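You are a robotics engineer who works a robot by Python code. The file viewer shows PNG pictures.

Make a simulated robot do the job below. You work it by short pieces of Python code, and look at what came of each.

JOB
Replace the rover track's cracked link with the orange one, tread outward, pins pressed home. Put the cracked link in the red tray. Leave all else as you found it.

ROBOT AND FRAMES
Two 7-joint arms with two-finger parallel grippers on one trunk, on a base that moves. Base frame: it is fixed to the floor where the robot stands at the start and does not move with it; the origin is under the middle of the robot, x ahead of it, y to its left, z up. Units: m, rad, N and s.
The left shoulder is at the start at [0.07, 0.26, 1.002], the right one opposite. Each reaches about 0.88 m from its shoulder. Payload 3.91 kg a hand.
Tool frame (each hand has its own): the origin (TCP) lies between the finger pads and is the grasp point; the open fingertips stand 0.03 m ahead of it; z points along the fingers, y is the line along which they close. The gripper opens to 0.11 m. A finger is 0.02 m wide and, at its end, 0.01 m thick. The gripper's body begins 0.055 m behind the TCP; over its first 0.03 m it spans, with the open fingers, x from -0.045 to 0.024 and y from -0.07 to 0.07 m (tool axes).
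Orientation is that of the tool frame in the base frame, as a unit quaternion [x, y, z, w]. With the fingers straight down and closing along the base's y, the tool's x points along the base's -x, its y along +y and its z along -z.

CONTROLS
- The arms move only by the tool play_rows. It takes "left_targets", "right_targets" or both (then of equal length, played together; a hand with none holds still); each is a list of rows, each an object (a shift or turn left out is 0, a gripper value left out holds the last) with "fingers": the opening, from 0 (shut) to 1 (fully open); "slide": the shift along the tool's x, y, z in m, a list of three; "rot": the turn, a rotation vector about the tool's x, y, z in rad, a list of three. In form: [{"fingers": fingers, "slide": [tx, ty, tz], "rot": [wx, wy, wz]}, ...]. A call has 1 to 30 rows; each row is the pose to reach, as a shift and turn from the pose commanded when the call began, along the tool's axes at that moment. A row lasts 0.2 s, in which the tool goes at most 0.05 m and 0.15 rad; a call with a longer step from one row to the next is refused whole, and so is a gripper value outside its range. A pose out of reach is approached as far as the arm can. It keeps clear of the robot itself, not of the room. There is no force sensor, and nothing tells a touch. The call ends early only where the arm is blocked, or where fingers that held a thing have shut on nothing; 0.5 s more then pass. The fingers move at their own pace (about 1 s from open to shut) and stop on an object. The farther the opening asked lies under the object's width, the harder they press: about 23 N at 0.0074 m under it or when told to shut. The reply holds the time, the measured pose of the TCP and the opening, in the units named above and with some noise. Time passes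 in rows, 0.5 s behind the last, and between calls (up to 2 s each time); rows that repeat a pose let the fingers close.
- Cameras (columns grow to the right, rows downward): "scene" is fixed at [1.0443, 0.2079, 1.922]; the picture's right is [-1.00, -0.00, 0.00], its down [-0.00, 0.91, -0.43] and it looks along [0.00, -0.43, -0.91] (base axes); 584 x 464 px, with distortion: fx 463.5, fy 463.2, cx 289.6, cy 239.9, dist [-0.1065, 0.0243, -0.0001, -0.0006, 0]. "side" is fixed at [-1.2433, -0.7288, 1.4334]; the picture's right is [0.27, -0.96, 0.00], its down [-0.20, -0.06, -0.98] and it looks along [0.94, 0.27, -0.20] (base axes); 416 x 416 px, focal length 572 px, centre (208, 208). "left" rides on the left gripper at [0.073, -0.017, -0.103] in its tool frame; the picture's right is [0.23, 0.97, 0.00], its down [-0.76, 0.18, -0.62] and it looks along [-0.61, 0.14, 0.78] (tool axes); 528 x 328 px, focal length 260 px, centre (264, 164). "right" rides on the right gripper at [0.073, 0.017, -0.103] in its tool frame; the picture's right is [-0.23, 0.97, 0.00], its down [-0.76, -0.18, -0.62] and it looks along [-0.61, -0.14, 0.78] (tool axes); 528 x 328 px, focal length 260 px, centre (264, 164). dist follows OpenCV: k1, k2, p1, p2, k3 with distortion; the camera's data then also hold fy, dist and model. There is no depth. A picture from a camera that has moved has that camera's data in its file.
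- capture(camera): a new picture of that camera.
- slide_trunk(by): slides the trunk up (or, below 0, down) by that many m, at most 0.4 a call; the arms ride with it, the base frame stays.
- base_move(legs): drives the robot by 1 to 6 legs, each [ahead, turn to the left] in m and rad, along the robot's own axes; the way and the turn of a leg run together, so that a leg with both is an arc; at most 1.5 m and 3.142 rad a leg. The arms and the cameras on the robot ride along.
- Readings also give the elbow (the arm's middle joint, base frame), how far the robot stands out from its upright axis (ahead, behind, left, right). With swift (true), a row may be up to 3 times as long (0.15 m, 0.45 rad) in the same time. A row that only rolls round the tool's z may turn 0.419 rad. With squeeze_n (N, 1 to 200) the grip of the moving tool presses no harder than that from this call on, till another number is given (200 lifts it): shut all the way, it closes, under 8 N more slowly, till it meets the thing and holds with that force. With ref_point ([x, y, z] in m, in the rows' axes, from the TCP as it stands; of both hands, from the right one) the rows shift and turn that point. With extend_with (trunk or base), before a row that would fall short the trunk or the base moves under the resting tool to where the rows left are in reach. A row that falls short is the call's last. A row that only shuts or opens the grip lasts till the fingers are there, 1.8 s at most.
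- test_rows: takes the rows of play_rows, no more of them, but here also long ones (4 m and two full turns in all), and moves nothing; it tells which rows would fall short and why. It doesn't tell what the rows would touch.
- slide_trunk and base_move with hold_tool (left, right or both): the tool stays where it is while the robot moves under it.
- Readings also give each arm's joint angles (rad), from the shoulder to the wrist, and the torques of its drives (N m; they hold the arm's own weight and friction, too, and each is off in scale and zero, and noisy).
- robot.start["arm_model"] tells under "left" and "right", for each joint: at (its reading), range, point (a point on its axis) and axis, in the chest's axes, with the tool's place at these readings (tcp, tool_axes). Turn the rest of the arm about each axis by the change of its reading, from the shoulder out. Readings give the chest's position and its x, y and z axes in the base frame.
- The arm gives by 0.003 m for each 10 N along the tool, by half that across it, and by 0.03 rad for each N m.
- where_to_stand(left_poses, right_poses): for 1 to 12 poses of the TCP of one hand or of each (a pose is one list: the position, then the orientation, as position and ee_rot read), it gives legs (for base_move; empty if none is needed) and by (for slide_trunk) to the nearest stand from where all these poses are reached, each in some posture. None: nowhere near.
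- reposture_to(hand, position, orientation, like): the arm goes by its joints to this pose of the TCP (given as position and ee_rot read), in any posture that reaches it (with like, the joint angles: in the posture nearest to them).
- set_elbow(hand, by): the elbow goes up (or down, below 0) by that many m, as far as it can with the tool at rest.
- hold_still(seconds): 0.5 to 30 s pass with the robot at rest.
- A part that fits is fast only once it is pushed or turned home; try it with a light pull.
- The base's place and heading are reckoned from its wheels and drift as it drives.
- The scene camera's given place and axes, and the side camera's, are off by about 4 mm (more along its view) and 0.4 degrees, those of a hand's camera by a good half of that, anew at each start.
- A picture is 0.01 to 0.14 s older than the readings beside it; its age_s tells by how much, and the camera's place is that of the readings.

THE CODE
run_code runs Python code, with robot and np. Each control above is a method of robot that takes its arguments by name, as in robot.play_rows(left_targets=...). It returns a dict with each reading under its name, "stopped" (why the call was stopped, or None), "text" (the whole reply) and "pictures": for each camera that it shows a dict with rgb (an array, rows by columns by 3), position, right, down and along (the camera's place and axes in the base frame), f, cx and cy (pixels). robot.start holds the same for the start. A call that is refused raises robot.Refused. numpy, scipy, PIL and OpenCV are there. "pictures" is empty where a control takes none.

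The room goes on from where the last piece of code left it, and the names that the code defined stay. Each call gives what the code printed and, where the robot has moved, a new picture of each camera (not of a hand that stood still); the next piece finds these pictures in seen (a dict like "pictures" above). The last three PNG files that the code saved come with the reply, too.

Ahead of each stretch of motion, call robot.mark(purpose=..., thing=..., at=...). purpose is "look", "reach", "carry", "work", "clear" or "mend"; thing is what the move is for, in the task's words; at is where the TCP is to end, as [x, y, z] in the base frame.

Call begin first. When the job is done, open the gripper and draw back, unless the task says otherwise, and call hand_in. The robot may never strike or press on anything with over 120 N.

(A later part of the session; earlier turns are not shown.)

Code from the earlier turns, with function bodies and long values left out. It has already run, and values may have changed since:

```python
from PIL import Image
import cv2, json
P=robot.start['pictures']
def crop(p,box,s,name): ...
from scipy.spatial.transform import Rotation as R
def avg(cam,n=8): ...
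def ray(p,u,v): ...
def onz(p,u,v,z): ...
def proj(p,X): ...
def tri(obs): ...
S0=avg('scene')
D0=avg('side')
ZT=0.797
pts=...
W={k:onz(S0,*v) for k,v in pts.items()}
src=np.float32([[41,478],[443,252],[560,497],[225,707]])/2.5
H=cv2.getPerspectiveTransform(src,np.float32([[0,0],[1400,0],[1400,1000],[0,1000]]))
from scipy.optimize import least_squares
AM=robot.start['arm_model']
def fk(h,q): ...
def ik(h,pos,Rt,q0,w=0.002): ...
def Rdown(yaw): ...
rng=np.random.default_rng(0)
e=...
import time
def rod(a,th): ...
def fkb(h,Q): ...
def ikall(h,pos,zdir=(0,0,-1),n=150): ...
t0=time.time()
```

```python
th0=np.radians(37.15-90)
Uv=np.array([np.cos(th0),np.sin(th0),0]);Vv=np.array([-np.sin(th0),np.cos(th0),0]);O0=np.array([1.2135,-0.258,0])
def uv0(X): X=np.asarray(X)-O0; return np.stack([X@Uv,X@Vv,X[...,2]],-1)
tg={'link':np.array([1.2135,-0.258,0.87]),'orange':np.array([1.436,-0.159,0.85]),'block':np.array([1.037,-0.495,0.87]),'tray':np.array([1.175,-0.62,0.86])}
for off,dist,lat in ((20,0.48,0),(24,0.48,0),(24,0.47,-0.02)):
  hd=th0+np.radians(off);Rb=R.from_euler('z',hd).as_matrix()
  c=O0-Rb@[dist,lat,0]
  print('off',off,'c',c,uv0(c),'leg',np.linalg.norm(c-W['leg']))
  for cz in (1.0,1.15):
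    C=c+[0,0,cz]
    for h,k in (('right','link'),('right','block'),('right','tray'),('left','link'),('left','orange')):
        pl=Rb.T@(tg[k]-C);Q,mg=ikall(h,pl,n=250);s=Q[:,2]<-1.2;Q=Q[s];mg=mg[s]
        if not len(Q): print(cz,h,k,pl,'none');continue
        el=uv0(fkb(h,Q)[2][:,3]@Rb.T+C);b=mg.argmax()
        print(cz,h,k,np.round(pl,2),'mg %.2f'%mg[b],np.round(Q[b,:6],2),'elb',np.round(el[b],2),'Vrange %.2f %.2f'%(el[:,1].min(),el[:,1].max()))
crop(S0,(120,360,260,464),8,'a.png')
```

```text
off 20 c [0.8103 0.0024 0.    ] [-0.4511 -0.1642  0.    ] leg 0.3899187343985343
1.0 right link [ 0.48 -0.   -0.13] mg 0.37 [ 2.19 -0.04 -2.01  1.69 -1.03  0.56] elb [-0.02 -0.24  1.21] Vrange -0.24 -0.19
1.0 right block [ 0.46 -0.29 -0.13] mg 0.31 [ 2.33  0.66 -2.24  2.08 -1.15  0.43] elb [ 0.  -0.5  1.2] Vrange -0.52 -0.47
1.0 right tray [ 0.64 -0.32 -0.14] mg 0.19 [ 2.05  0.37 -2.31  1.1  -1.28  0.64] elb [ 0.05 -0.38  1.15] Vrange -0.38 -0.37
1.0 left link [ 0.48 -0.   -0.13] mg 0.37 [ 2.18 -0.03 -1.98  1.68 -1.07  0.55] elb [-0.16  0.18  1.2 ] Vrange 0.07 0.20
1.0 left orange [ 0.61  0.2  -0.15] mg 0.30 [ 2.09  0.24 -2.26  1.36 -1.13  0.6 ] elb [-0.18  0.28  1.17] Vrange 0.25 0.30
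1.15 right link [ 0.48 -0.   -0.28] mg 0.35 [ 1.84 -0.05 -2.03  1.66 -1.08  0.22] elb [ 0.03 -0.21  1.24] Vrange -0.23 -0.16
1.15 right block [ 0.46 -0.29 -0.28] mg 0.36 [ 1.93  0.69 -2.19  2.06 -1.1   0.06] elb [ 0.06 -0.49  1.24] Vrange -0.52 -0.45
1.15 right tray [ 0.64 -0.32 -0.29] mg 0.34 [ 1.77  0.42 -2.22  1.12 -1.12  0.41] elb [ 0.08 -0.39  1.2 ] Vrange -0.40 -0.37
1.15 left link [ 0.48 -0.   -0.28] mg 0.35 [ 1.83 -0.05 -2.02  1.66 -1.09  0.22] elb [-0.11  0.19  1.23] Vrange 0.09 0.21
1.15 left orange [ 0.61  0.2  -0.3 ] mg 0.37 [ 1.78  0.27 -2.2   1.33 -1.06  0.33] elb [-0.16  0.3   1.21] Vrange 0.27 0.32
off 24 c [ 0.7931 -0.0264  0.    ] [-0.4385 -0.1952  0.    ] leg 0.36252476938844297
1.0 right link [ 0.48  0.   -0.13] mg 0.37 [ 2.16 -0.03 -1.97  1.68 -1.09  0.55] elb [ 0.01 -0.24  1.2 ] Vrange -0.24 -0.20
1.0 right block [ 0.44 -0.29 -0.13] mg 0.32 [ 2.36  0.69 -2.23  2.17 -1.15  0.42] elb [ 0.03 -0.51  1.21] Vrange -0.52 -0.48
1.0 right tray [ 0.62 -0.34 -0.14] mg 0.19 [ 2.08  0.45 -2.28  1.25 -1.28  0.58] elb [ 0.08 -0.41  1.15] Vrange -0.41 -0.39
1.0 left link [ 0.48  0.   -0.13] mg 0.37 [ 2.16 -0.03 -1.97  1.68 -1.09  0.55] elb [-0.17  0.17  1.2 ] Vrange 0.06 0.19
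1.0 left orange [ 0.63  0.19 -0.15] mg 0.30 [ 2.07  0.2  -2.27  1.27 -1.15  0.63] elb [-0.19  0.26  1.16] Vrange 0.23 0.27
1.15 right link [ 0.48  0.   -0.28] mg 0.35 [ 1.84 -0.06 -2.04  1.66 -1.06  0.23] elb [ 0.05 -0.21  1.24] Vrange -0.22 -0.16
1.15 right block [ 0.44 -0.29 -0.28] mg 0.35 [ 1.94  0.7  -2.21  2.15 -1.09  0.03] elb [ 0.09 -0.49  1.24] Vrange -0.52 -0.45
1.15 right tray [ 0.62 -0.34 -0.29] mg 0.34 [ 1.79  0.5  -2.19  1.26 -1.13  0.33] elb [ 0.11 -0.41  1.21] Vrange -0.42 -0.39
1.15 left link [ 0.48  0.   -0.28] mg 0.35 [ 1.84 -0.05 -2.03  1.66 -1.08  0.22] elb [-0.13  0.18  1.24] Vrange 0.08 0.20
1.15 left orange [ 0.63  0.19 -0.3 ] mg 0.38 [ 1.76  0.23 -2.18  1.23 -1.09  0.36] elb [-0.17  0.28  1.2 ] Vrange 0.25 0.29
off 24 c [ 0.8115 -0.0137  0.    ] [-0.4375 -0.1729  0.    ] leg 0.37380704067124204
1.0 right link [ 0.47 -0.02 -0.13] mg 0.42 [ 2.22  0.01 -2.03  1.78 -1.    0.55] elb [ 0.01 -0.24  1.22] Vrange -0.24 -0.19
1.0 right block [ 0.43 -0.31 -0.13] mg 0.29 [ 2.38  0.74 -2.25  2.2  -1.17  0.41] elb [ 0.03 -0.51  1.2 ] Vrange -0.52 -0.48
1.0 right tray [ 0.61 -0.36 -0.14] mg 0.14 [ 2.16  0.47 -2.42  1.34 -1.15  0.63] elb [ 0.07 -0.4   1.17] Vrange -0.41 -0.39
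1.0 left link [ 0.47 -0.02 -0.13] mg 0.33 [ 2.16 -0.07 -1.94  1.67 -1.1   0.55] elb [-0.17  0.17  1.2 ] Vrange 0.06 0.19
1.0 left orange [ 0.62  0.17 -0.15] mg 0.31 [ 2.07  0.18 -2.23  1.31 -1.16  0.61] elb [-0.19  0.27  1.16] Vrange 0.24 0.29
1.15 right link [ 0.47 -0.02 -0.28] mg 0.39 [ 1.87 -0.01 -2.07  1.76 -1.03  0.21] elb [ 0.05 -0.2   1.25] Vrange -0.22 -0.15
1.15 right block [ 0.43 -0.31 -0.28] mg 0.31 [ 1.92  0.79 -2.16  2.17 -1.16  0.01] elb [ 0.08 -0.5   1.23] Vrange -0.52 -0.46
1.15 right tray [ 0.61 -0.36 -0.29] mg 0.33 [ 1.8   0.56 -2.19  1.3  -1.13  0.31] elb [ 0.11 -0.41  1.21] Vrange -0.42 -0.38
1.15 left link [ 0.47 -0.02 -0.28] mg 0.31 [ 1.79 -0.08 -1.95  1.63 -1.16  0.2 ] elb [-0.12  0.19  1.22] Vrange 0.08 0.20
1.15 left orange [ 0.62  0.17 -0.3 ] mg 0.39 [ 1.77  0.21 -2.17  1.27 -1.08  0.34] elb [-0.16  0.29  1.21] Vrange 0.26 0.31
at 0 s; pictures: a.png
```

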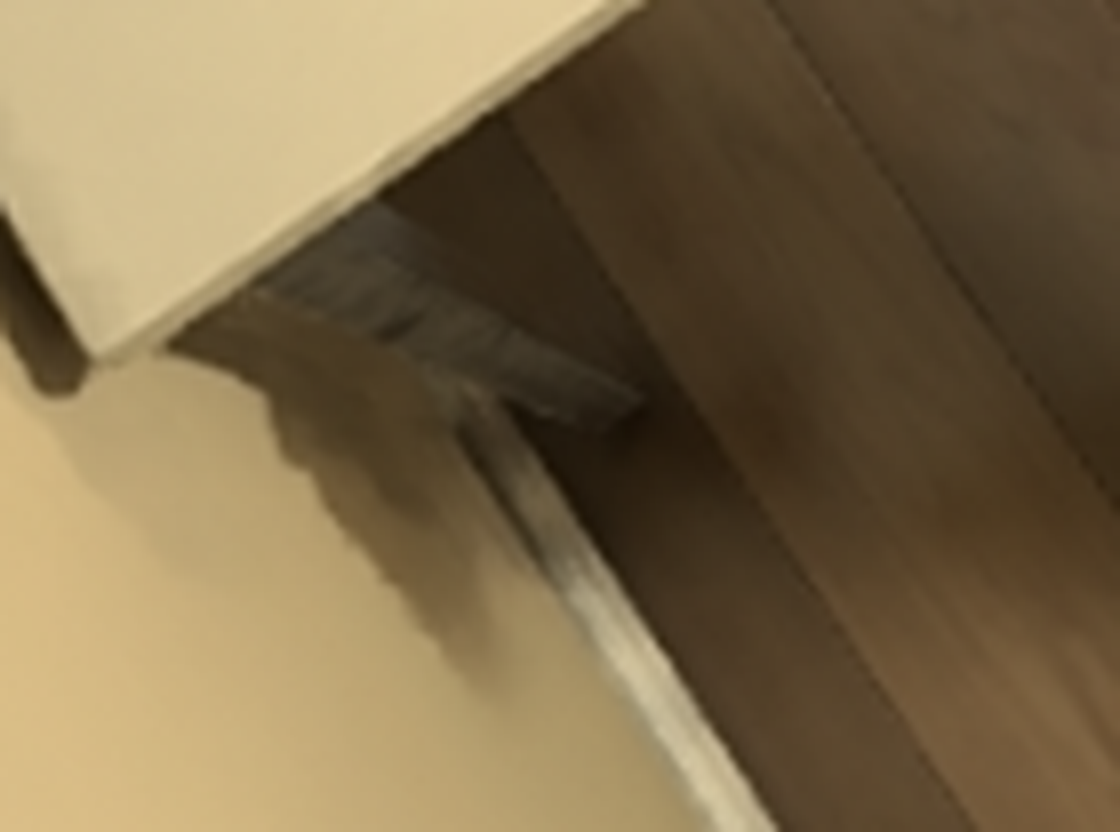

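```python
L0=P['left']
for nm,u,v,z in (('binbase',357,78,0),('bintop',375,103,0.3),('binedge',412,95,0.3),('furn',447,68,0),('bb1',250,152,0),('bb2',470,75,0),('leg',130,15,0)):
    X=onz(L0,u,v,z);print(nm,X,uv0(X))
for u,v in ((120+500/8,360+400/8),(120+780/8,360+830/8)): print(uv0(onz(S0,u,v,0)))
hd=th0+np.radians(23);Rb=R.from_euler('z',hd).as_matrix();c=O0-Rb@[0.485,-0.005,0];print(c,hd)
def path(legs,s=(-0.0035,0,-0.002)):
    x,y,a=s;out=[]
    for d,t in legs:
        for i in range(50):
            a+=t/100;x+=d/50*np.cos(a);y+=d/50*np.sin(a);a+=t/100;out.append((x,y,a))
    return np.array(out)
def mk(p): return [[p[0],p[1]],[0.28,hd+0.002-p[1]]]
s=least_squares(lambda p:path(mk(p))[-1,:2]-c[:2],[0.5,0.15]);legs=mk(s.x);print(legs)
for x,y,a in path(legs)[9::10]:
    Rr=R.from_euler('z',a).as_matrix();o=np.array([x,y,0])
    print(np.round([x,y,a],2),'Lhand',np.round(uv0(o+Rr@[.585,.1,0])[:2],2),'Rhand',np.round(uv0(o+Rr@[.537,-.336,0])[:2],2),'leg %.2f'%np.linalg.norm(o-W['leg']),'bin %.2f'%np.linalg.norm(o-onz(L0,357,78,0)))
X,_=tri([(S0,925/2.5,268/2.5),(D0,1015/3,662/3)]);print('chair top corner',X,uv0(X),_)
```

```text
binbase [0.8382 0.5953 0.    ] [-0.9068  0.2161  0.    ]
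bintop [0.8242 0.5685 0.3   ] [-0.8939  0.1889  0.3   ]
binedge [0.7666 0.6809 0.3   ] [-1.0182  0.2108  0.3   ]
furn [0.7056 0.9645 0.    ] [-1.2811  0.3334  0.    ]
bb1 [1.3575 0.2018 0.    ] [-0.2795  0.3924  0.    ]
bb2 [0.7093 1.086  0.    ] [-1.3758  0.4098  0.    ]
leg [ 0.8097 -0.3904  0.    ] [-0.1383 -0.4018  0.    ]
[-0.0934  0.3932  0.    ]
[-0.3417  0.3915  0.    ]
[ 0.7953 -0.0123  0.    ] -0.5209807817203074
[[np.float64(0.5306979172236158), np.float64(0.1500467642825973)], [0.28, np.float64(-0.6690275460029047)]]
[0.1  0.   0.03] Lhand [-0.62 -0.19] Rhand [-0.29 -0.49] leg 0.82 bin 0.95
[0.21 0.01 0.06] Lhand [-0.57 -0.1 ] Rhand [-0.24 -0.38] leg 0.73 bin 0.86
[0.31 0.01 0.09] Lhand [-0.53 -0.  ] Rhand [-0.19 -0.28] leg 0.65 bin 0.78
[0.42 0.02 0.12] Lhand [-0.49  0.09] Rhand [-0.14 -0.17] leg 0.58 bin 0.71
[0.53 0.04 0.15] Lhand [-0.46  0.19] Rhand [-0.1  -0.06] leg 0.52 bin 0.64
[0.58 0.04 0.01] Lhand [-0.36  0.21] Rhand [-0.03 -0.09] leg 0.50 bin 0.61
[ 0.64  0.04 -0.12] Lhand [-0.25  0.21] Rhand [ 0.03 -0.13] leg 0.47 bin 0.59
[ 0.69  0.03 -0.25] Lhand [-0.15  0.2 ] Rhand [ 0.09 -0.17] leg 0.44 bin 0.58
[ 0.75  0.01 -0.39] Lhand [-0.05  0.17] Rhand [ 0.13 -0.23] leg 0.41 bin 0.59
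[ 0.8  -0.01 -0.52] Lhand [0.05 0.14] Rhand [ 0.18 -0.28] leg 0.38 bin 0.61
chair top corner [ 0.833  -0.6312  0.9648] [ 0.0677 -0.5287  0.9648] [array([0.1797, 1.2024]), array([ 0.705 , -0.5159])]
at 0 s; pictures: none, as the robot has not moved
```

```python
robot.mark(purpose='reach',thing='rover track',at=[1.094,-0.571,0.966])
r=robot.base_move(legs=[[0.531,0.150],[0.28,-0.669]])
print(r['text'])
```

```text
t: 5.5
left_position: [1.3796, -0.1685, 1.067]
left_ee_rot: [0.229, 0.973, 0.0, 0.0]
left_opening: 0.11
left_joint angles: [2.402, -0.206, -2.557, 0.876, -1.436, 1.319, 2.278]
left_joint torques: [30.09, 4.81, 0.82, -5.48, 0.1, -0.04, -0.06]
left_elbow: [1.1844, -0.0039, 1.2549]
right_position: [1.1394, -0.5385, 0.9663]
right_ee_rot: [0.229, 0.973, 0.001, 0.001]
right_opening: 0.11
right_joint angles: [2.353, 0.581, -2.18, 1.569, -1.463, 0.63, 2.393]
right_joint torques: [25.04, -2.75, 4.62, -1.61, -0.12, -0.17, 0.2]
right_elbow: [0.8937, -0.5419, 1.2246]
trunk travel left (down, up): [-0.512, 0.428]
robot x, y, heading: [0.8108, -0.0027, -0.459]
stands out: [0.639, 0.284, 0.327, 0.53]
chest position: [0.8098, 0.0016, 1.001]
chest axes: [[0.8948, -0.4465, 0.0001], [0.4465, 0.8948, -0.0001], [0.0, 0.0001, 1.0]]
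at 6 s; pictures: scene, right, left, side
```

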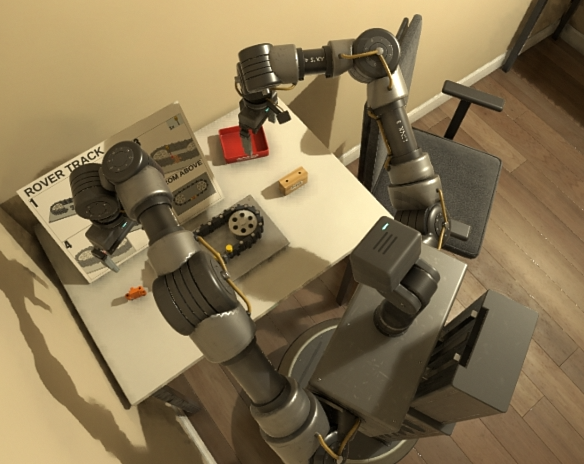

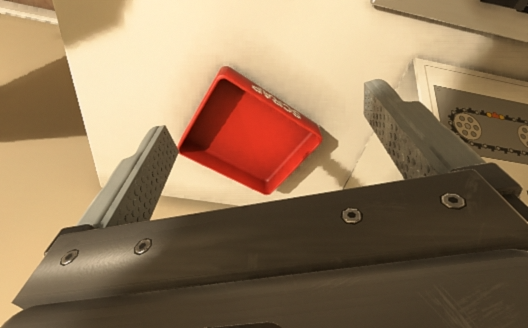

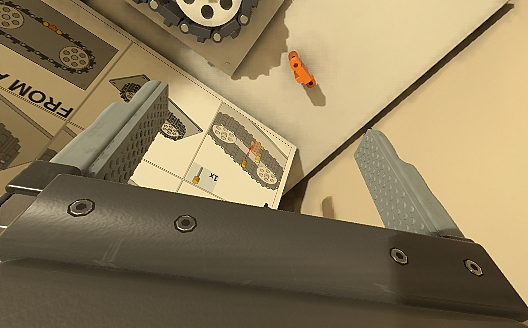

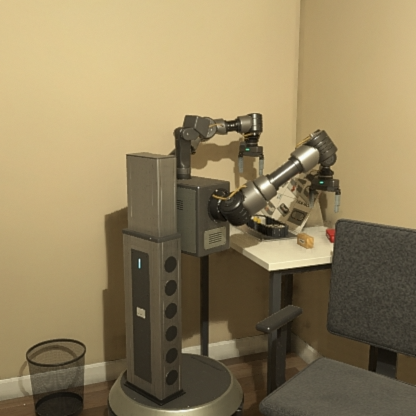

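```python
L1=avg('left');R1=avg('right')
crop(L1,(200,20,360,160),7,'a.png')
crop(R1,(350,0,528,170),6,'b.png')
for nm,p,u,v,z in (('plateBL',L1,231,77,.801),('sheetBL',L1,297,147,.797),('plateBR',R1,372,6,.801),('sheetBR',R1,415,59,.797),('tc_far_r',R1,103,190,.797)):
    X=onz(p,u,v,z);print(nm,X,X-W[nm])
print(robot.capture(camera='left')['text'])
```

```text
plateBL [ 1.4273 -0.2275  0.801 ] [ 0.0023  0.0286 -0.    ]
sheetBL [ 1.5733 -0.1541  0.797 ] [ 0.0042  0.04   -0.    ]
plateBR [ 1.1704 -0.4398  0.801 ] [ 0.0118  0.0196 -0.    ]
sheetBR [ 1.2426 -0.426   0.797 ] [ 0.0111  0.0216 -0.    ]
tc_far_r [ 1.1371 -0.8408  0.797 ] [ 0.0277  0.0094 -0.    ]
taken
at 6 s; pictures: a.png, b.png
```

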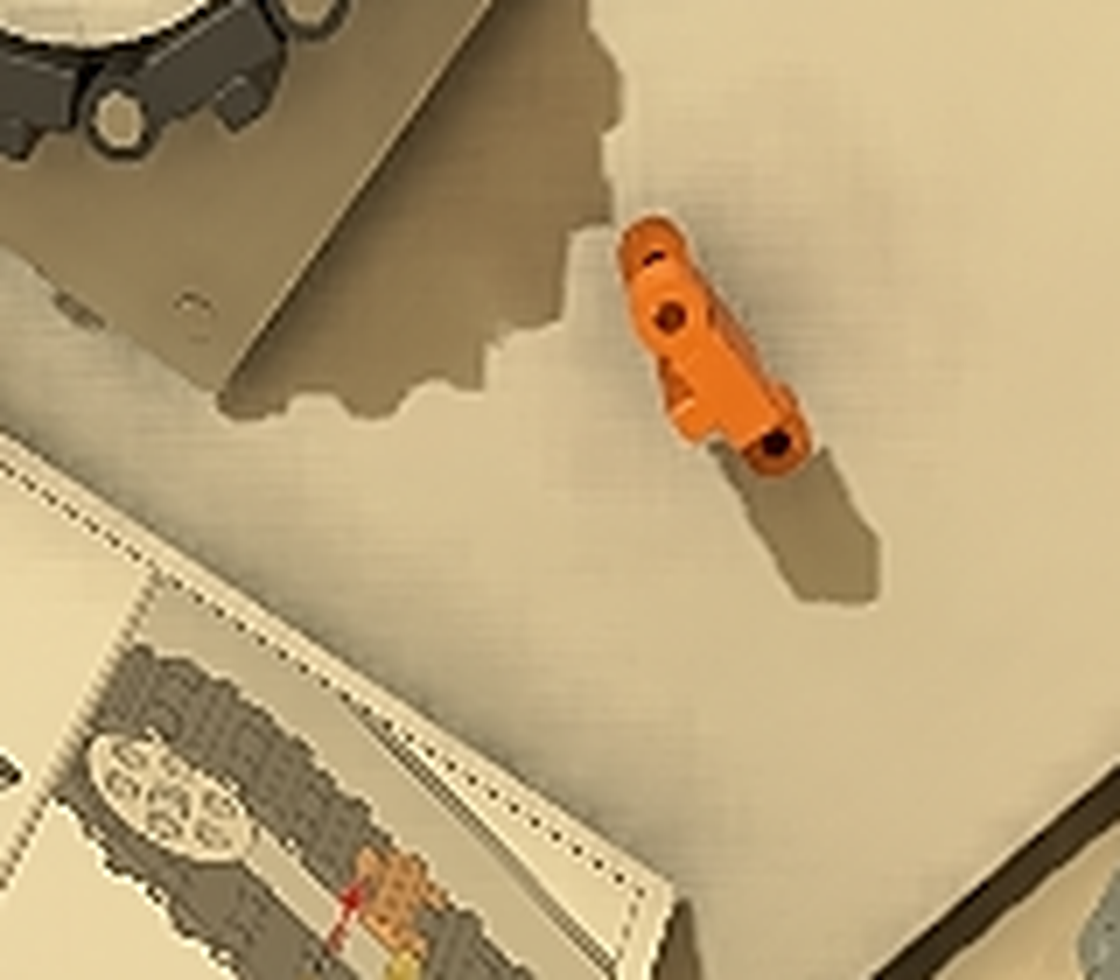

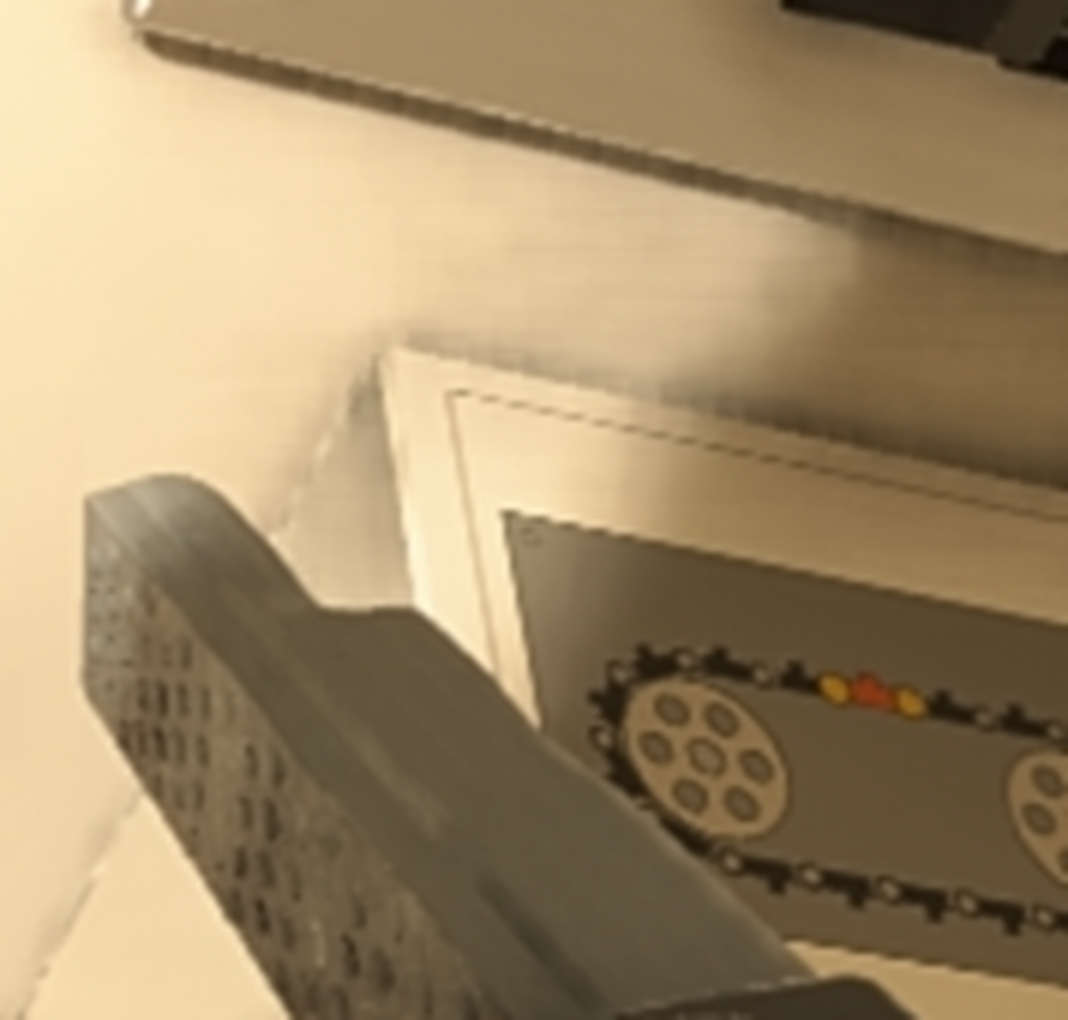

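```python
obs=[('plateBL',L1,200+217/7-.5,20+398/7-.5,.803),('sheetBL',L1,200+672/7-.5,20+888/7-.5,.799),('plateBR',R1,350+130/6-.5,25/6-.5,.803),('sheetBR',R1,350+385/6-.5,347/6-.5,.799),('tc_far_r',R1,103,190,.797),('or2',L1,200+670/7-.5,20+317/7-.5,.837),('or1',L1,200+775/7-.5,20+442/7-.5,.827)]
A=np.array([W[o[0]][:2] for o in obs]);B=np.array([onz(*o[1:])[:2] for o in obs])
def rigid2(A,B):
    a=A-A.mean(0);b=B-B.mean(0);t=np.arctan2((a[:,0]*b[:,1]-a[:,1]*b[:,0]).sum(),(a*b).sum())
    Rm=np.array([[np.cos(t),-np.sin(t)],[np.sin(t),np.cos(t)]]);return t,Rm,B.mean(0)-Rm@A.mean(0)
tt,Rm2,t2=rigid2(A,B);print(np.degrees(tt),t2,(A@Rm2.T+t2-B))
Rso=R.from_euler('z',tt).as_matrix();tso=np.r_[t2,0]
def s2o(X): return np.asarray(X)@Rso.T+tso
def cam2o(p):
    q=dict(p);q['position']=s2o(p['position'])
    for k in('right','down','along'): q[k]=Rso@p[k]
    return q
TH=th0+tt;OO=s2o(O0);RT=R.from_euler('z',TH).as_matrix()
def T(u,v,z): return OO+RT@np.array([u,v,z],float)
def uv(X): return (np.asarray(X)-OO)@RT
for k in('pinL','pinR','hole1','hole2','or1','or2','tray'): print(k,uv(s2o(W[k])))
print('L',uv(r['left_position']),uv(r['left_elbow']),'R',uv(r['right_position']),uv(r['right_elbow']),'chest',uv(r['chest position']),np.degrees(-0.459-TH))
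c1=robot.capture(camera='left');print(c1.keys())
ps=[robot.capture(camera='right')['pictures']['right'] for _ in range(6)]
for p in ps: print(p['position'],p['along'],p['right'])
print(r['right_position'],r['right_ee_rot'],r['right_joint angles'])
```

```text
2.543334852960692 [-0.0085 -0.0343] [[ 0.0009  0.0006]
 [-0.0022 -0.0022]
 [ 0.0017 -0.0019]
 [ 0.0028  0.0001]
 [ 0.0004  0.0064]
 [-0.002  -0.0021]
 [-0.0016 -0.0008]]
pinL [-0.0006  0.018   0.862 ]
pinR [-0.     -0.0181  0.862 ]
hole1 [ 0.0823 -0.2616  0.837 ]
hole2 [ 0.0829 -0.3055  0.837 ]
or1 [0.0592 0.255  0.827 ]
or2 [0.0524 0.2192 0.837 ]
tray [ 0.2741 -0.248   0.827 ]
L [0.0513 0.1709 1.067 ] [-0.2     0.1259  1.2549] R [ 0.1826 -0.2502  0.9663] [ 0.0283 -0.4414  1.2246] chest [-0.4435 -0.1589  1.001 ] 24.007902350534522
dict_keys(['stopped', 'text', 'taken', 'pictures'])
[ 1.0829 -0.4912  1.0688] [ 0.4789 -0.3993 -0.7818] [ 0.6395  0.7688 -0.0009]
[ 1.0829 -0.4912  1.0688] [ 0.4789 -0.3993 -0.7818] [ 0.6395  0.7688 -0.0009]
[ 1.0829 -0.4912  1.0688] [ 0.4789 -0.3993 -0.7818] [ 0.6395  0.7688 -0.0009]
[ 1.0829 -0.4912  1.0688] [ 0.4789 -0.3993 -0.7818] [ 0.6395  0.7688 -0.0009]
[ 1.0829 -0.4912  1.0688] [ 0.4789 -0.3993 -0.7818] [ 0.6395  0.7688 -0.0009]
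[ 1.0829 -0.4912  1.0688] [ 0.4789 -0.3993 -0.7818] [ 0.6395  0.7688 -0.0009]
[1.1394, -0.5385, 0.9663] [0.229, 0.973, 0.001, 0.001] [2.353, 0.581, -2.18, 1.569, -1.463, 0.63, 2.393]
at 6 s; pictures: none, as the robot has not moved
```

```python
from scipy.spatial.transform import Slerp
def mount(h):
    s=1 if h=='right' else -1
    rt=np.array([-0.228*s,0.97366,0]);al=np.array([-0.607,-0.1421*s,0.782]);al-=rt*(al@rt);al/=np.linalg.norm(al)
    return np.array([0.073,0.0171*s,-0.103]),np.c_[rt,np.cross(al,rt),al]
def camR(p): return R.from_matrix(np.c_[p['right'],p['down'],p['along']]).as_matrix()
def toolpose(h,p):
    m,Rm=mount(h);Rt=camR(p)@Rm.T;return p['position']-Rt@m,Rt
def ori(yaw,tu=0,tv=0): return RT@R.from_rotvec(np.radians([tu,tv,0])).as_matrix()@Rdown(np.radians(yaw))
def desc(pose):
    p,Rt=pose;M=RT.T@Rt
    return 'uvz(mm) %s yaw %.2f zaxis(uv,deg) %s'%(np.round(uv(p)*1000,2),np.degrees(np.arctan2(-M[1,0],-M[0,0])),np.round(np.degrees(M[:2,2]),2))
cmd={'left':toolpose('left',L1),'right':toolpose('right',R1)};grip={'left':1.,'right':1.}
for h in cmd: print(h,desc(cmd[h]))
def rows_for(h,poses,fing=None):
    p0,R0=cmd[h];out=[]
    for i,(p,Rt) in enumerate(poses):
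        d={'slide':[float(x) for x in R0.T@(p-p0)],'rot':[float(x) for x in R.from_matrix(R0.T@Rt).as_rotvec()]}
        if fing is not None: d['fingers']=float(fing[i] if np.ndim(fing) else fing)
        out.append(d)
    return out
def plan(h,pts,Rend=None,n=None,v=0.035,w=0.11,rv=None,blend=0.02,rot_span=(0,1)):
    """smooth way through pts; rv: world rotation vector instead of Rend"""
    p0,R0=cmd[h];Pp=[p0]+[np.asarray(p,float) for p in pts];poly=[Pp[0]]
    for a,b,c_ in zip(Pp,Pp[1:],Pp[2:]):
        la,lc=np.linalg.norm(a-b),np.linalg.norm(c_-b)
        s=b+(a-b)*min(blend,la/2)/max(la,1e-9);e=b+(c_-b)*min(blend,lc/2)/max(lc,1e-9)
        poly+=[(1-t)**2*s+2*t*(1-t)*b+t*t*e for t in np.linspace(0,1,9)]
    poly=np.array(poly+[Pp[-1]]);L=np.r_[0,np.cumsum(np.linalg.norm(np.diff(poly,axis=0),axis=1)+1e-12)]
    if rv is None: rv=R.from_matrix((R0 if Rend is None else Rend)@R0.T).as_rotvec()
    if n is None: n=max(1,int(np.ceil(max(L[-1]/v,np.linalg.norm(rv)/w/(rot_span[1]-rot_span[0])))))
    wt=np.minimum(1,np.minimum(np.arange(1,n+1),np.arange(n,0,-1))/max(1,min(3,n/3.5)));s=np.cumsum(wt)/wt.sum()
    return [(np.array([np.interp(x*L[-1],L,poly[:,k]) for k in range(3)]),R.from_rotvec(np.asarray(rv)*np.clip((x-rot_span[0])/(rot_span[1]-rot_span[0]),0,1)).as_matrix()@R0) for x in s]
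LOG=[]
def play(moves,fing={},test=False,**kw):
    a={h+'_targets':rows_for(h,ps,fing.get(h)) for h,ps in moves.items()}
    if test: return robot.test_rows(**a)['text']
    r=robot.play_rows(**a,**kw)
    if r['stopped']: print('STOPPED',r['stopped']);print(r['text'])
    for h,ps in moves.items():
        cmd[h]=ps[-1]
        pc=robot.capture(camera=h)['pictures'][h];tp=toolpose(h,pc)
        LOG.append((h,cmd[h],tp,{k:v for k,v in r.items() if k!='pictures'}))
        print(h,'cmd',desc(cmd[h]),'\n   cam',desc(tp),'\n   read',np.round(uv(r[h+'_position'])*1000,1),'open',r[h+'_opening'],'elbow',np.round(uv(r[h+'_elbow']),3),'chestz',r['chest position'][2],'\n   q',r[h+'_joint angles'],'tq',r[h+'_joint torques'])
    return r
Cc=np.array(r['chest position']);Rc=np.array(r['chest axes']).T
def postures(h,X,yaw):
    Q,mg=ikall(h,Rc.T@(X-Cc),n=300);s=Q[:,2]<-1.2;Q=Q[s];mg=mg[s]
    if not len(Q): print('none');return
    _,Rm,ps,_=fkb(h,Q);el=uv(ps[:,3]@Rc.T+Cc);b=mg.argmax()
    M=RT.T@Rc@Rm;y=np.arctan2(-M[:,1,0],-M[:,0,0]);sg=1 if h=='left' else -1
    q7=(Q[:,6]+sg*(np.radians(yaw)-y)+np.pi)%(2*np.pi)-np.pi
    print(h,np.round(uv(X),3),'mg %.2f'%mg[b],np.round(Q[b,:6],2),'q7 %.2f (%.2f..%.2f)'%(q7[b],q7.min(),q7.max()),'elb',np.round(el[b],2),'V %.2f..%.2f'%(el[:,1].min(),el[:,1].max()),'j5',np.round(uv(ps[b,4]@Rc.T+Cc),2))
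for z in (0.85,0.92,1.0): postures('left',T(.056,.237,z),-101)
postures('left',T(0,0,.85),90);postures('left',T(-.04,0,.85),90);postures('left',T(-.04,0.12,.93),180)
for X in (T(0,-.018,.87),T(0,.018,.87),T(0,.018,.95),T(.082,-.26,.87),T(.082,-.305,.95),T(.27,-.248,.86)): postures('right',X,90)
mv={'right':plan('right',[T(0,-.018,.935)],ori(90),n=20),'left':plan('left',[T(.056,.237,.95)],ori(-101),n=20)}
print(play(mv,test=True))
```

```text
left uvz(mm) [  50.38  171.54 1068.31] yaw 23.76 zaxis(uv,deg) [-0.    0.02]
right uvz(mm) [ 183.87 -249.82  965.82] yaw 23.73 zaxis(uv,deg) [ 0.02 -0.05]
left [0.056 0.237 0.85 ] mg 0.33 [ 2.07  0.15 -2.24  1.31 -1.13  0.62] q7 0.52 (0.35..0.75) elb [-0.19  0.28  1.17] V 0.24..0.30 j5 [0.03 0.2  1.1 ]
left [0.056 0.237 0.92 ] mg 0.27 [ 2.19  0.11 -2.29  1.23 -1.18  0.79] q7 0.45 (0.28..0.69) elb [-0.2   0.25  1.21] V 0.23..0.27 j5 [0.02 0.19 1.16]
left [0.056 0.237 1.   ] mg 0.15 [ 2.29  0.   -2.4   1.03 -1.32  1.02] q7 0.23 (0.12..0.49) elb [-0.2   0.21  1.23] V 0.20..0.21 j5 [0.03 0.18 1.23]
left [0.   0.   0.85] mg 0.30 [ 2.08 -0.1  -1.9   1.63 -1.16  0.49] q7 -1.82 (-1.91..-1.41) elb [-0.16  0.18  1.18] V 0.07..0.20 j5 [-0.04 -0.01  1.11]
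left [-0.04 -0.    0.85] mg 0.35 [ 2.12 -0.05 -1.89  1.82 -1.1   0.45] q7 -1.67 (-1.75..-1.35) elb [-0.17  0.2   1.19] V 0.06..0.22 j5 [-0.07 -0.    1.11]
left [-0.04  0.12  0.93] mg 0.46 [ 2.36  0.17 -2.1   1.82 -1.01  0.67] q7 -0.35 (-0.47..-0.15) elb [-0.25  0.25  1.26] V 0.17..0.29 j5 [-0.08  0.1   1.18]
right [-0.    -0.018  0.87 ] mg 0.49 [ 2.24  0.09 -2.05  1.88 -0.98  0.52] q7 2.20 (2.09..2.40) elb [ 0.01 -0.25  1.23] V -0.25..-0.20 j5 [-0.03 -0.04  1.13]
right [0.    0.018 0.87 ] mg 0.41 [ 2.2   0.01 -2.02  1.74 -1.02  0.55] q7 2.16 (2.03..2.44) elb [ 0.   -0.22  1.21] V -0.22..-0.18 j5 [-0.03 -0.    1.13]
right [0.    0.018 0.95 ] mg 0.40 [ 2.38 -0.   -2.06  1.67 -0.99  0.76] q7 2.12 (1.95..2.45) elb [-0.04 -0.23  1.27] V -0.23..-0.20 j5 [-0.05 -0.01  1.2 ]
right [ 0.082 -0.26   0.87 ] mg 0.30 [ 2.38  0.7  -2.27  2.16 -1.14  0.42] q7 1.75 (1.73..1.78) elb [ 0.02 -0.49  1.21] V -0.50..-0.46 j5 [ 0.05 -0.27  1.13]
right [ 0.082 -0.305  0.95 ] mg 0.22 [ 2.63  0.75 -2.35  2.11 -1.25  0.63] q7 1.58 (1.56..1.60) elb [-0.03 -0.53  1.24] V -0.54..-0.51 j5 [ 0.04 -0.31  1.2 ]
right [ 0.27  -0.248  0.86 ] mg 0.19 [ 2.12  0.49 -2.37  1.26 -1.22  0.61] q7 1.11 (0.98..1.22) elb [ 0.07 -0.39  1.16] V -0.40..-0.38 j5 [ 0.23 -0.23  1.11]
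every row is in reach
at 6 s; pictures: scene, side
```

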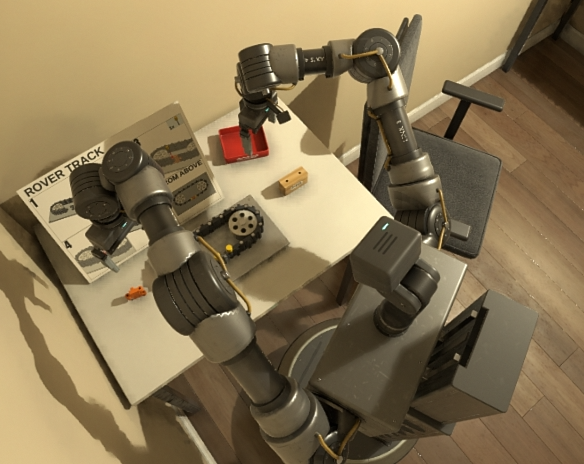

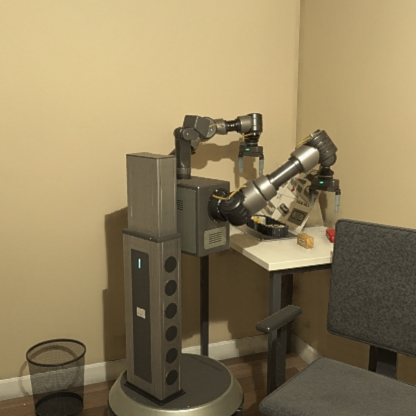

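```python
robot.mark(purpose='reach',thing='first pin of the cracked link',at=list(T(0,-.018,.875)))
n=20
mv={'right':plan('right',[T(0.008,-.04,.945)],ori(90),n=n),'left':plan('left',[T(.056,.237,.965)],ori(-101),n=n)}
r=play(mv,{'right':np.linspace(1,.4,n),'left':np.linspace(1,.45,n)})
R2=avg('right');L2=avg('left')
crop(R2,(130,0,400,200),5,'a.png');crop(L2,(130,0,400,200),5,'b.png')
```

```text
right cmd uvz(mm) [  8. -40. 945.] yaw 90.00 zaxis(uv,deg) [0. 0.] 
   cam uvz(mm) [  8.12 -39.85 944.13] yaw 89.81 zaxis(uv,deg) [-0.01 -0.06] 
   read [  6.9 -40.3 946.3] open 0.0436 elbow [-0.009 -0.291  1.26 ] chestz 1.0014 
   q [2.358, 0.164, -1.979, 1.848, -1.094, 0.672, 2.107] tq [22.89, 6.28, 4.3, -1.89, -0.08, -0.17, 0.23]
left cmd uvz(mm) [ 56. 237. 965.] yaw -101.00 zaxis(uv,deg) [ 0. -0.] 
   cam uvz(mm) [ 55.63 235.91 965.95] yaw -101.02 zaxis(uv,deg) [0.03 0.12] 
   read [ 54.4 234.9 965.2] open 0.0488 elbow [-0.207  0.23   1.232] chestz 1.0014 
   q [2.283, 0.052, -2.393, 1.183, -1.147, 0.935, 0.422] tq [31.67, 2.12, 3.28, -4.61, 0.23, -0.07, 0.02]
at 10 s; pictures: scene, right, left, side, a.png, b.png
```

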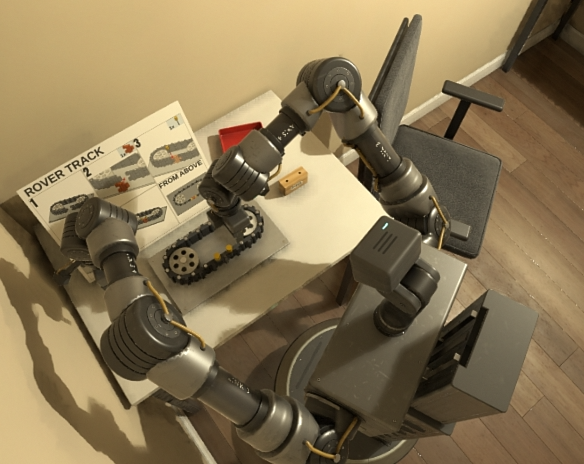

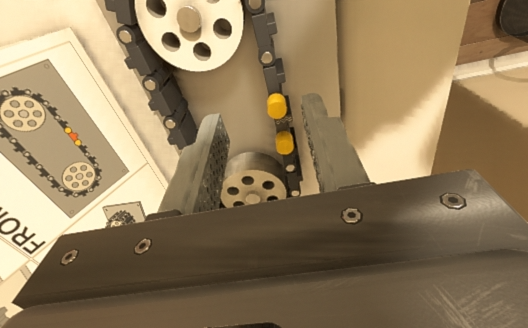

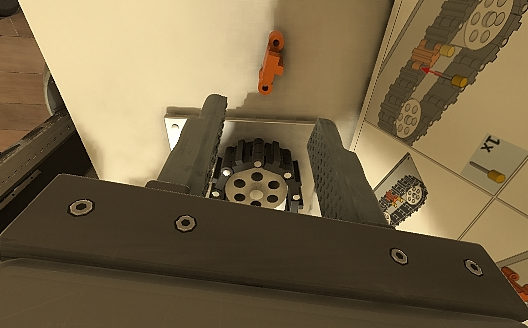

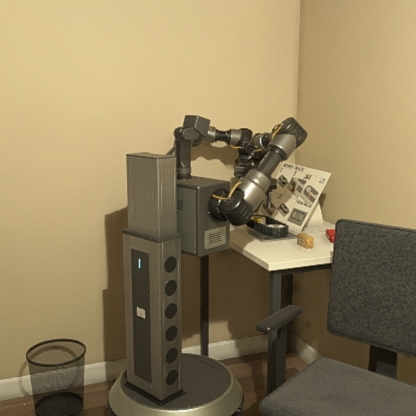

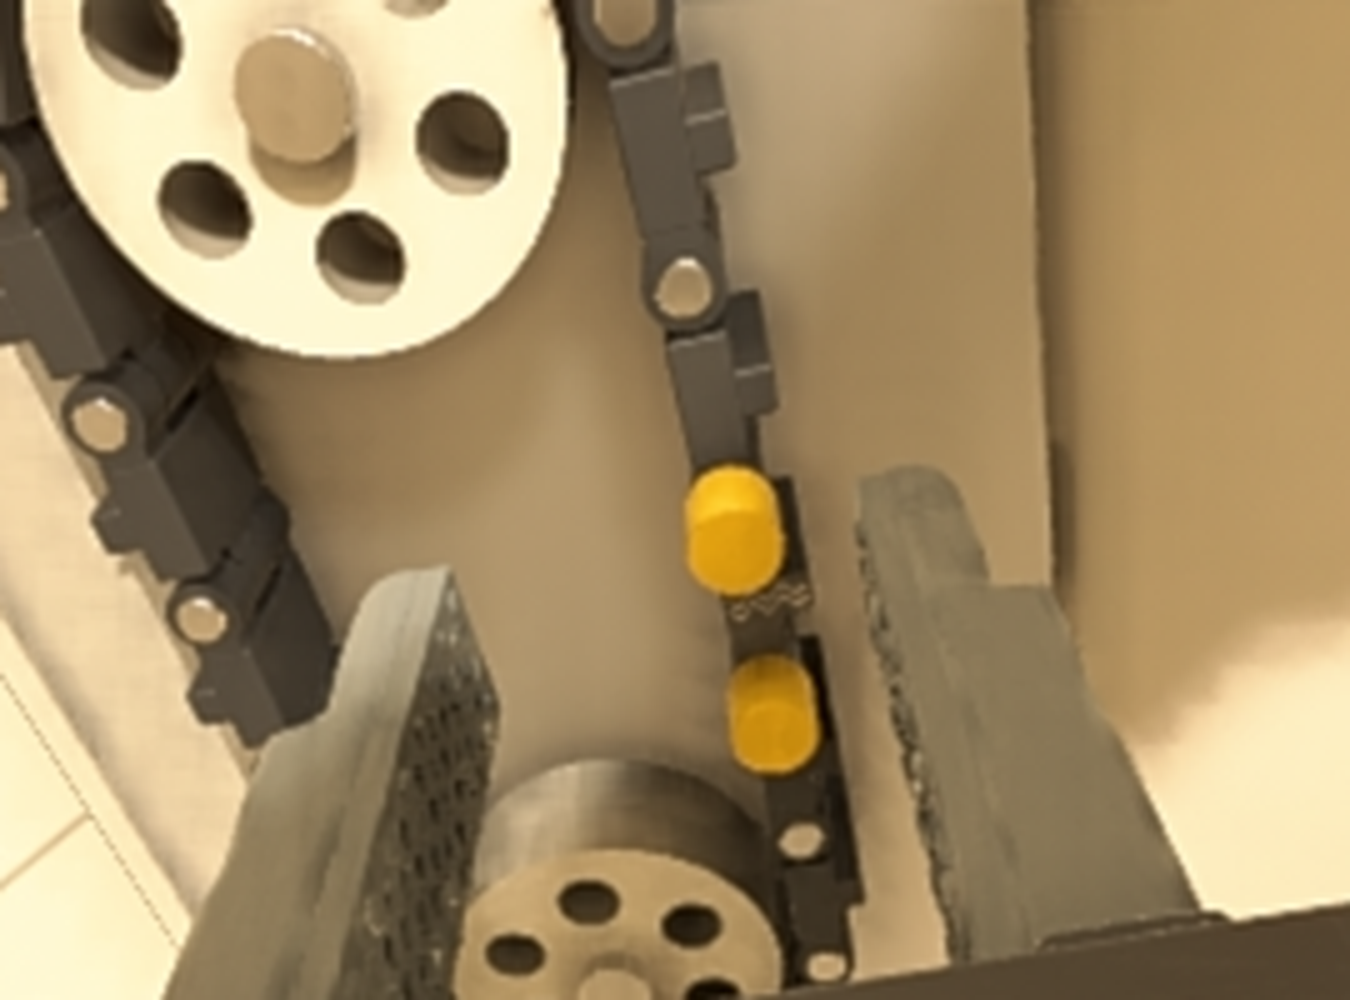

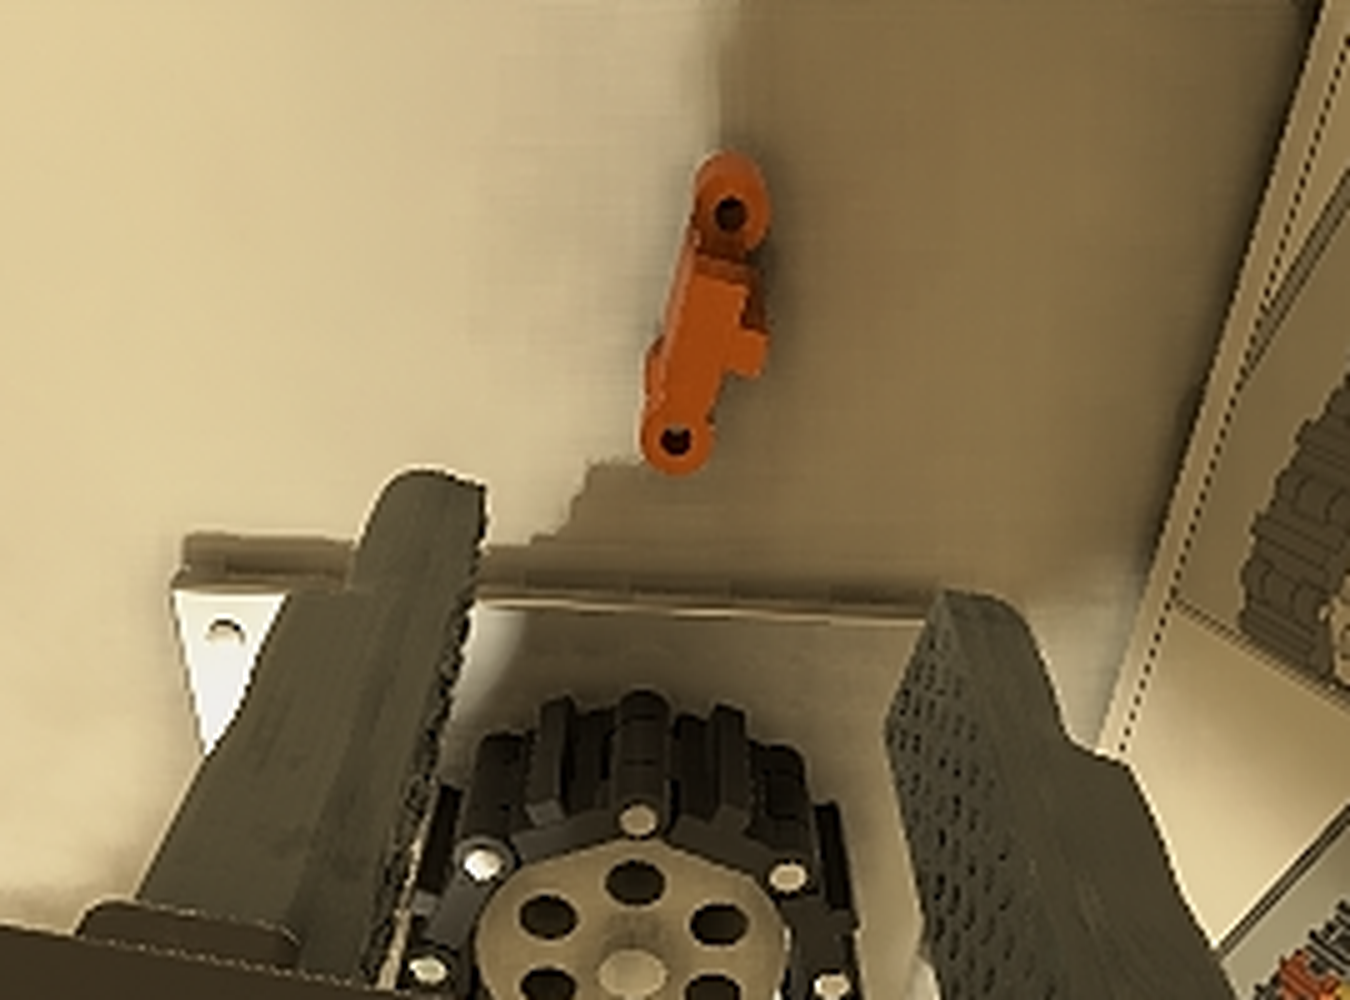

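```python
from PIL import ImageDraw
def toolcam(h,rgb=None,dm=np.zeros(3),dr=np.zeros(3)):
    m,Rm=mount(h);Rm=R.from_rotvec(dr).as_matrix()@Rm
    return dict(position=m+dm,right=Rm[:,0],down=Rm[:,1],along=Rm[:,2],f=260.3,cx=264.,cy=164.,rgb=rgb)
def view(p,box,s,lines=(),pts=(),gamma=1.,grid=0):
    a=p['rgb'] if gamma==1 else (255*(p['rgb']/255.)**gamma).astype(np.uint8)
    im=Image.fromarray(a).crop(box);im=im.resize((int(im.width*s),int(im.height*s)),Image.BICUBIC);d=ImageDraw.Draw(im)
    for L in lines:
        q=(proj(p,np.array(L))-box[:2])*s;d.line([tuple(x) for x in q],fill=(0,255,255),width=1)
    for X in pts:
        q=((proj(p,X) if len(X)==3 else np.array(X))-box[:2])*s
        d.line([q[0]-5,q[1],q[0]+5,q[1]],fill=(255,0,255));d.line([q[0],q[1]-5,q[0],q[1]+5],fill=(255,0,255))
    return im
def sheet(ims,name,cols=None):
    cols=cols or len(ims);w=max(i.width for i in ims);h=max(i.height for i in ims)
    o=Image.new('RGB',(w*cols,h*((len(ims)+cols-1)//cols)))
    for k,i in enumerate(ims): o.paste(i,(k%cols*w,k//cols*h))
    o.save(name)
def pad(y): return [[.01,y,-.03],[.01,y,.03],[-.01,y,.03],[-.01,y,-.03]]
for h,ims,nm in (('right',((R1,.11),(R2,.0436)),'a.png'),('left',((L1,.11),(L2,.0488)),'b.png')):
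    o=[]
    for p,op in ims:
        tc=toolcam(h,p['rgb'])
        for sg in(-1,1):
            c_=proj(tc,[0,sg*op/2,.024]).astype(int);box=(c_[0]-30,c_[1]-30,c_[0]+30,c_[1]+30);print(h,op,sg,box)
            o.append(view(tc,box,10,[pad(sg*op/2)]))
    sheet(o,nm,2)
So=cam2o(S0)
for nm,a,b in (('pinR',(190+622/16,225+358/16),(130+736/5,552/5)),('pinL',(190+432/16,225+487/16),(130+774/5,738/5)),('rivR',(190+820/16,225+277/16),(130+684/5,288/5)),('rivL',(190+248/16,225+655/16),(130+801/5,841/5))):
    X,e=tri([(So,*a),(R2,*b)]);print(nm,uv(X),e)
for nm,a,b,c_ in (('or2',(200+670/7,20+317/7),(130+676/5,440/5),(115+494/20,275+262/20)),('or1',(200+775/7,20+442/7),(130+731/5,214/5),(115+245/20,275+408/20))):
    X,e=tri([(L1,*a),(L2,*b)]);print(nm,uv(X),e,proj(So,X)-c_)
```

```text
right 0.11 -1 (np.int64(143), np.int64(115), np.int64(203), np.int64(175))
right 0.11 1 (np.int64(334), np.int64(76), np.int64(394), np.int64(136))
right 0.0436 -1 (np.int64(196), np.int64(104), np.int64(256), np.int64(164))
right 0.0436 1 (np.int64(272), np.int64(89), np.int64(332), np.int64(149))
left 0.11 -1 (np.int64(133), np.int64(76), np.int64(193), np.int64(136))
left 0.11 1 (np.int64(324), np.int64(115), np.int64(384), np.int64(175))
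left 0.0488 -1 (np.int64(190), np.int64(88), np.int64(250), np.int64(148))
left 0.0488 1 (np.int64(275), np.int64(105), np.int64(335), np.int64(165))
pinR [ 0.002  -0.0181  0.8592] [array([-0.2848, -0.1467]), array([ 0.7027, -0.7554])]
pinL [0.0021 0.0182 0.8593] [array([-0.486, -0.311]), array([ 1.2222, -1.1136])]
rivR [ 0.0021 -0.0543  0.842 ] [array([-0.2111, -0.0689]), array([ 0.4355, -0.6496])]
rivL [0.0024 0.0553 0.8437] [array([-0.4858, -0.3375]), array([ 1.1195, -0.964 ])]
or2 [0.0541 0.2202 0.8445] [array([-2.2136,  1.8867]), array([-3.6257, -1.1443])] [-1.5528 -1.3038]
or1 [0.062  0.2552 0.8323] [array([-2.1267,  1.6988]), array([-3.857, -1.29 ])] [-1.2619 -1.5008]
at 10 s; pictures: a.png, b.png
```

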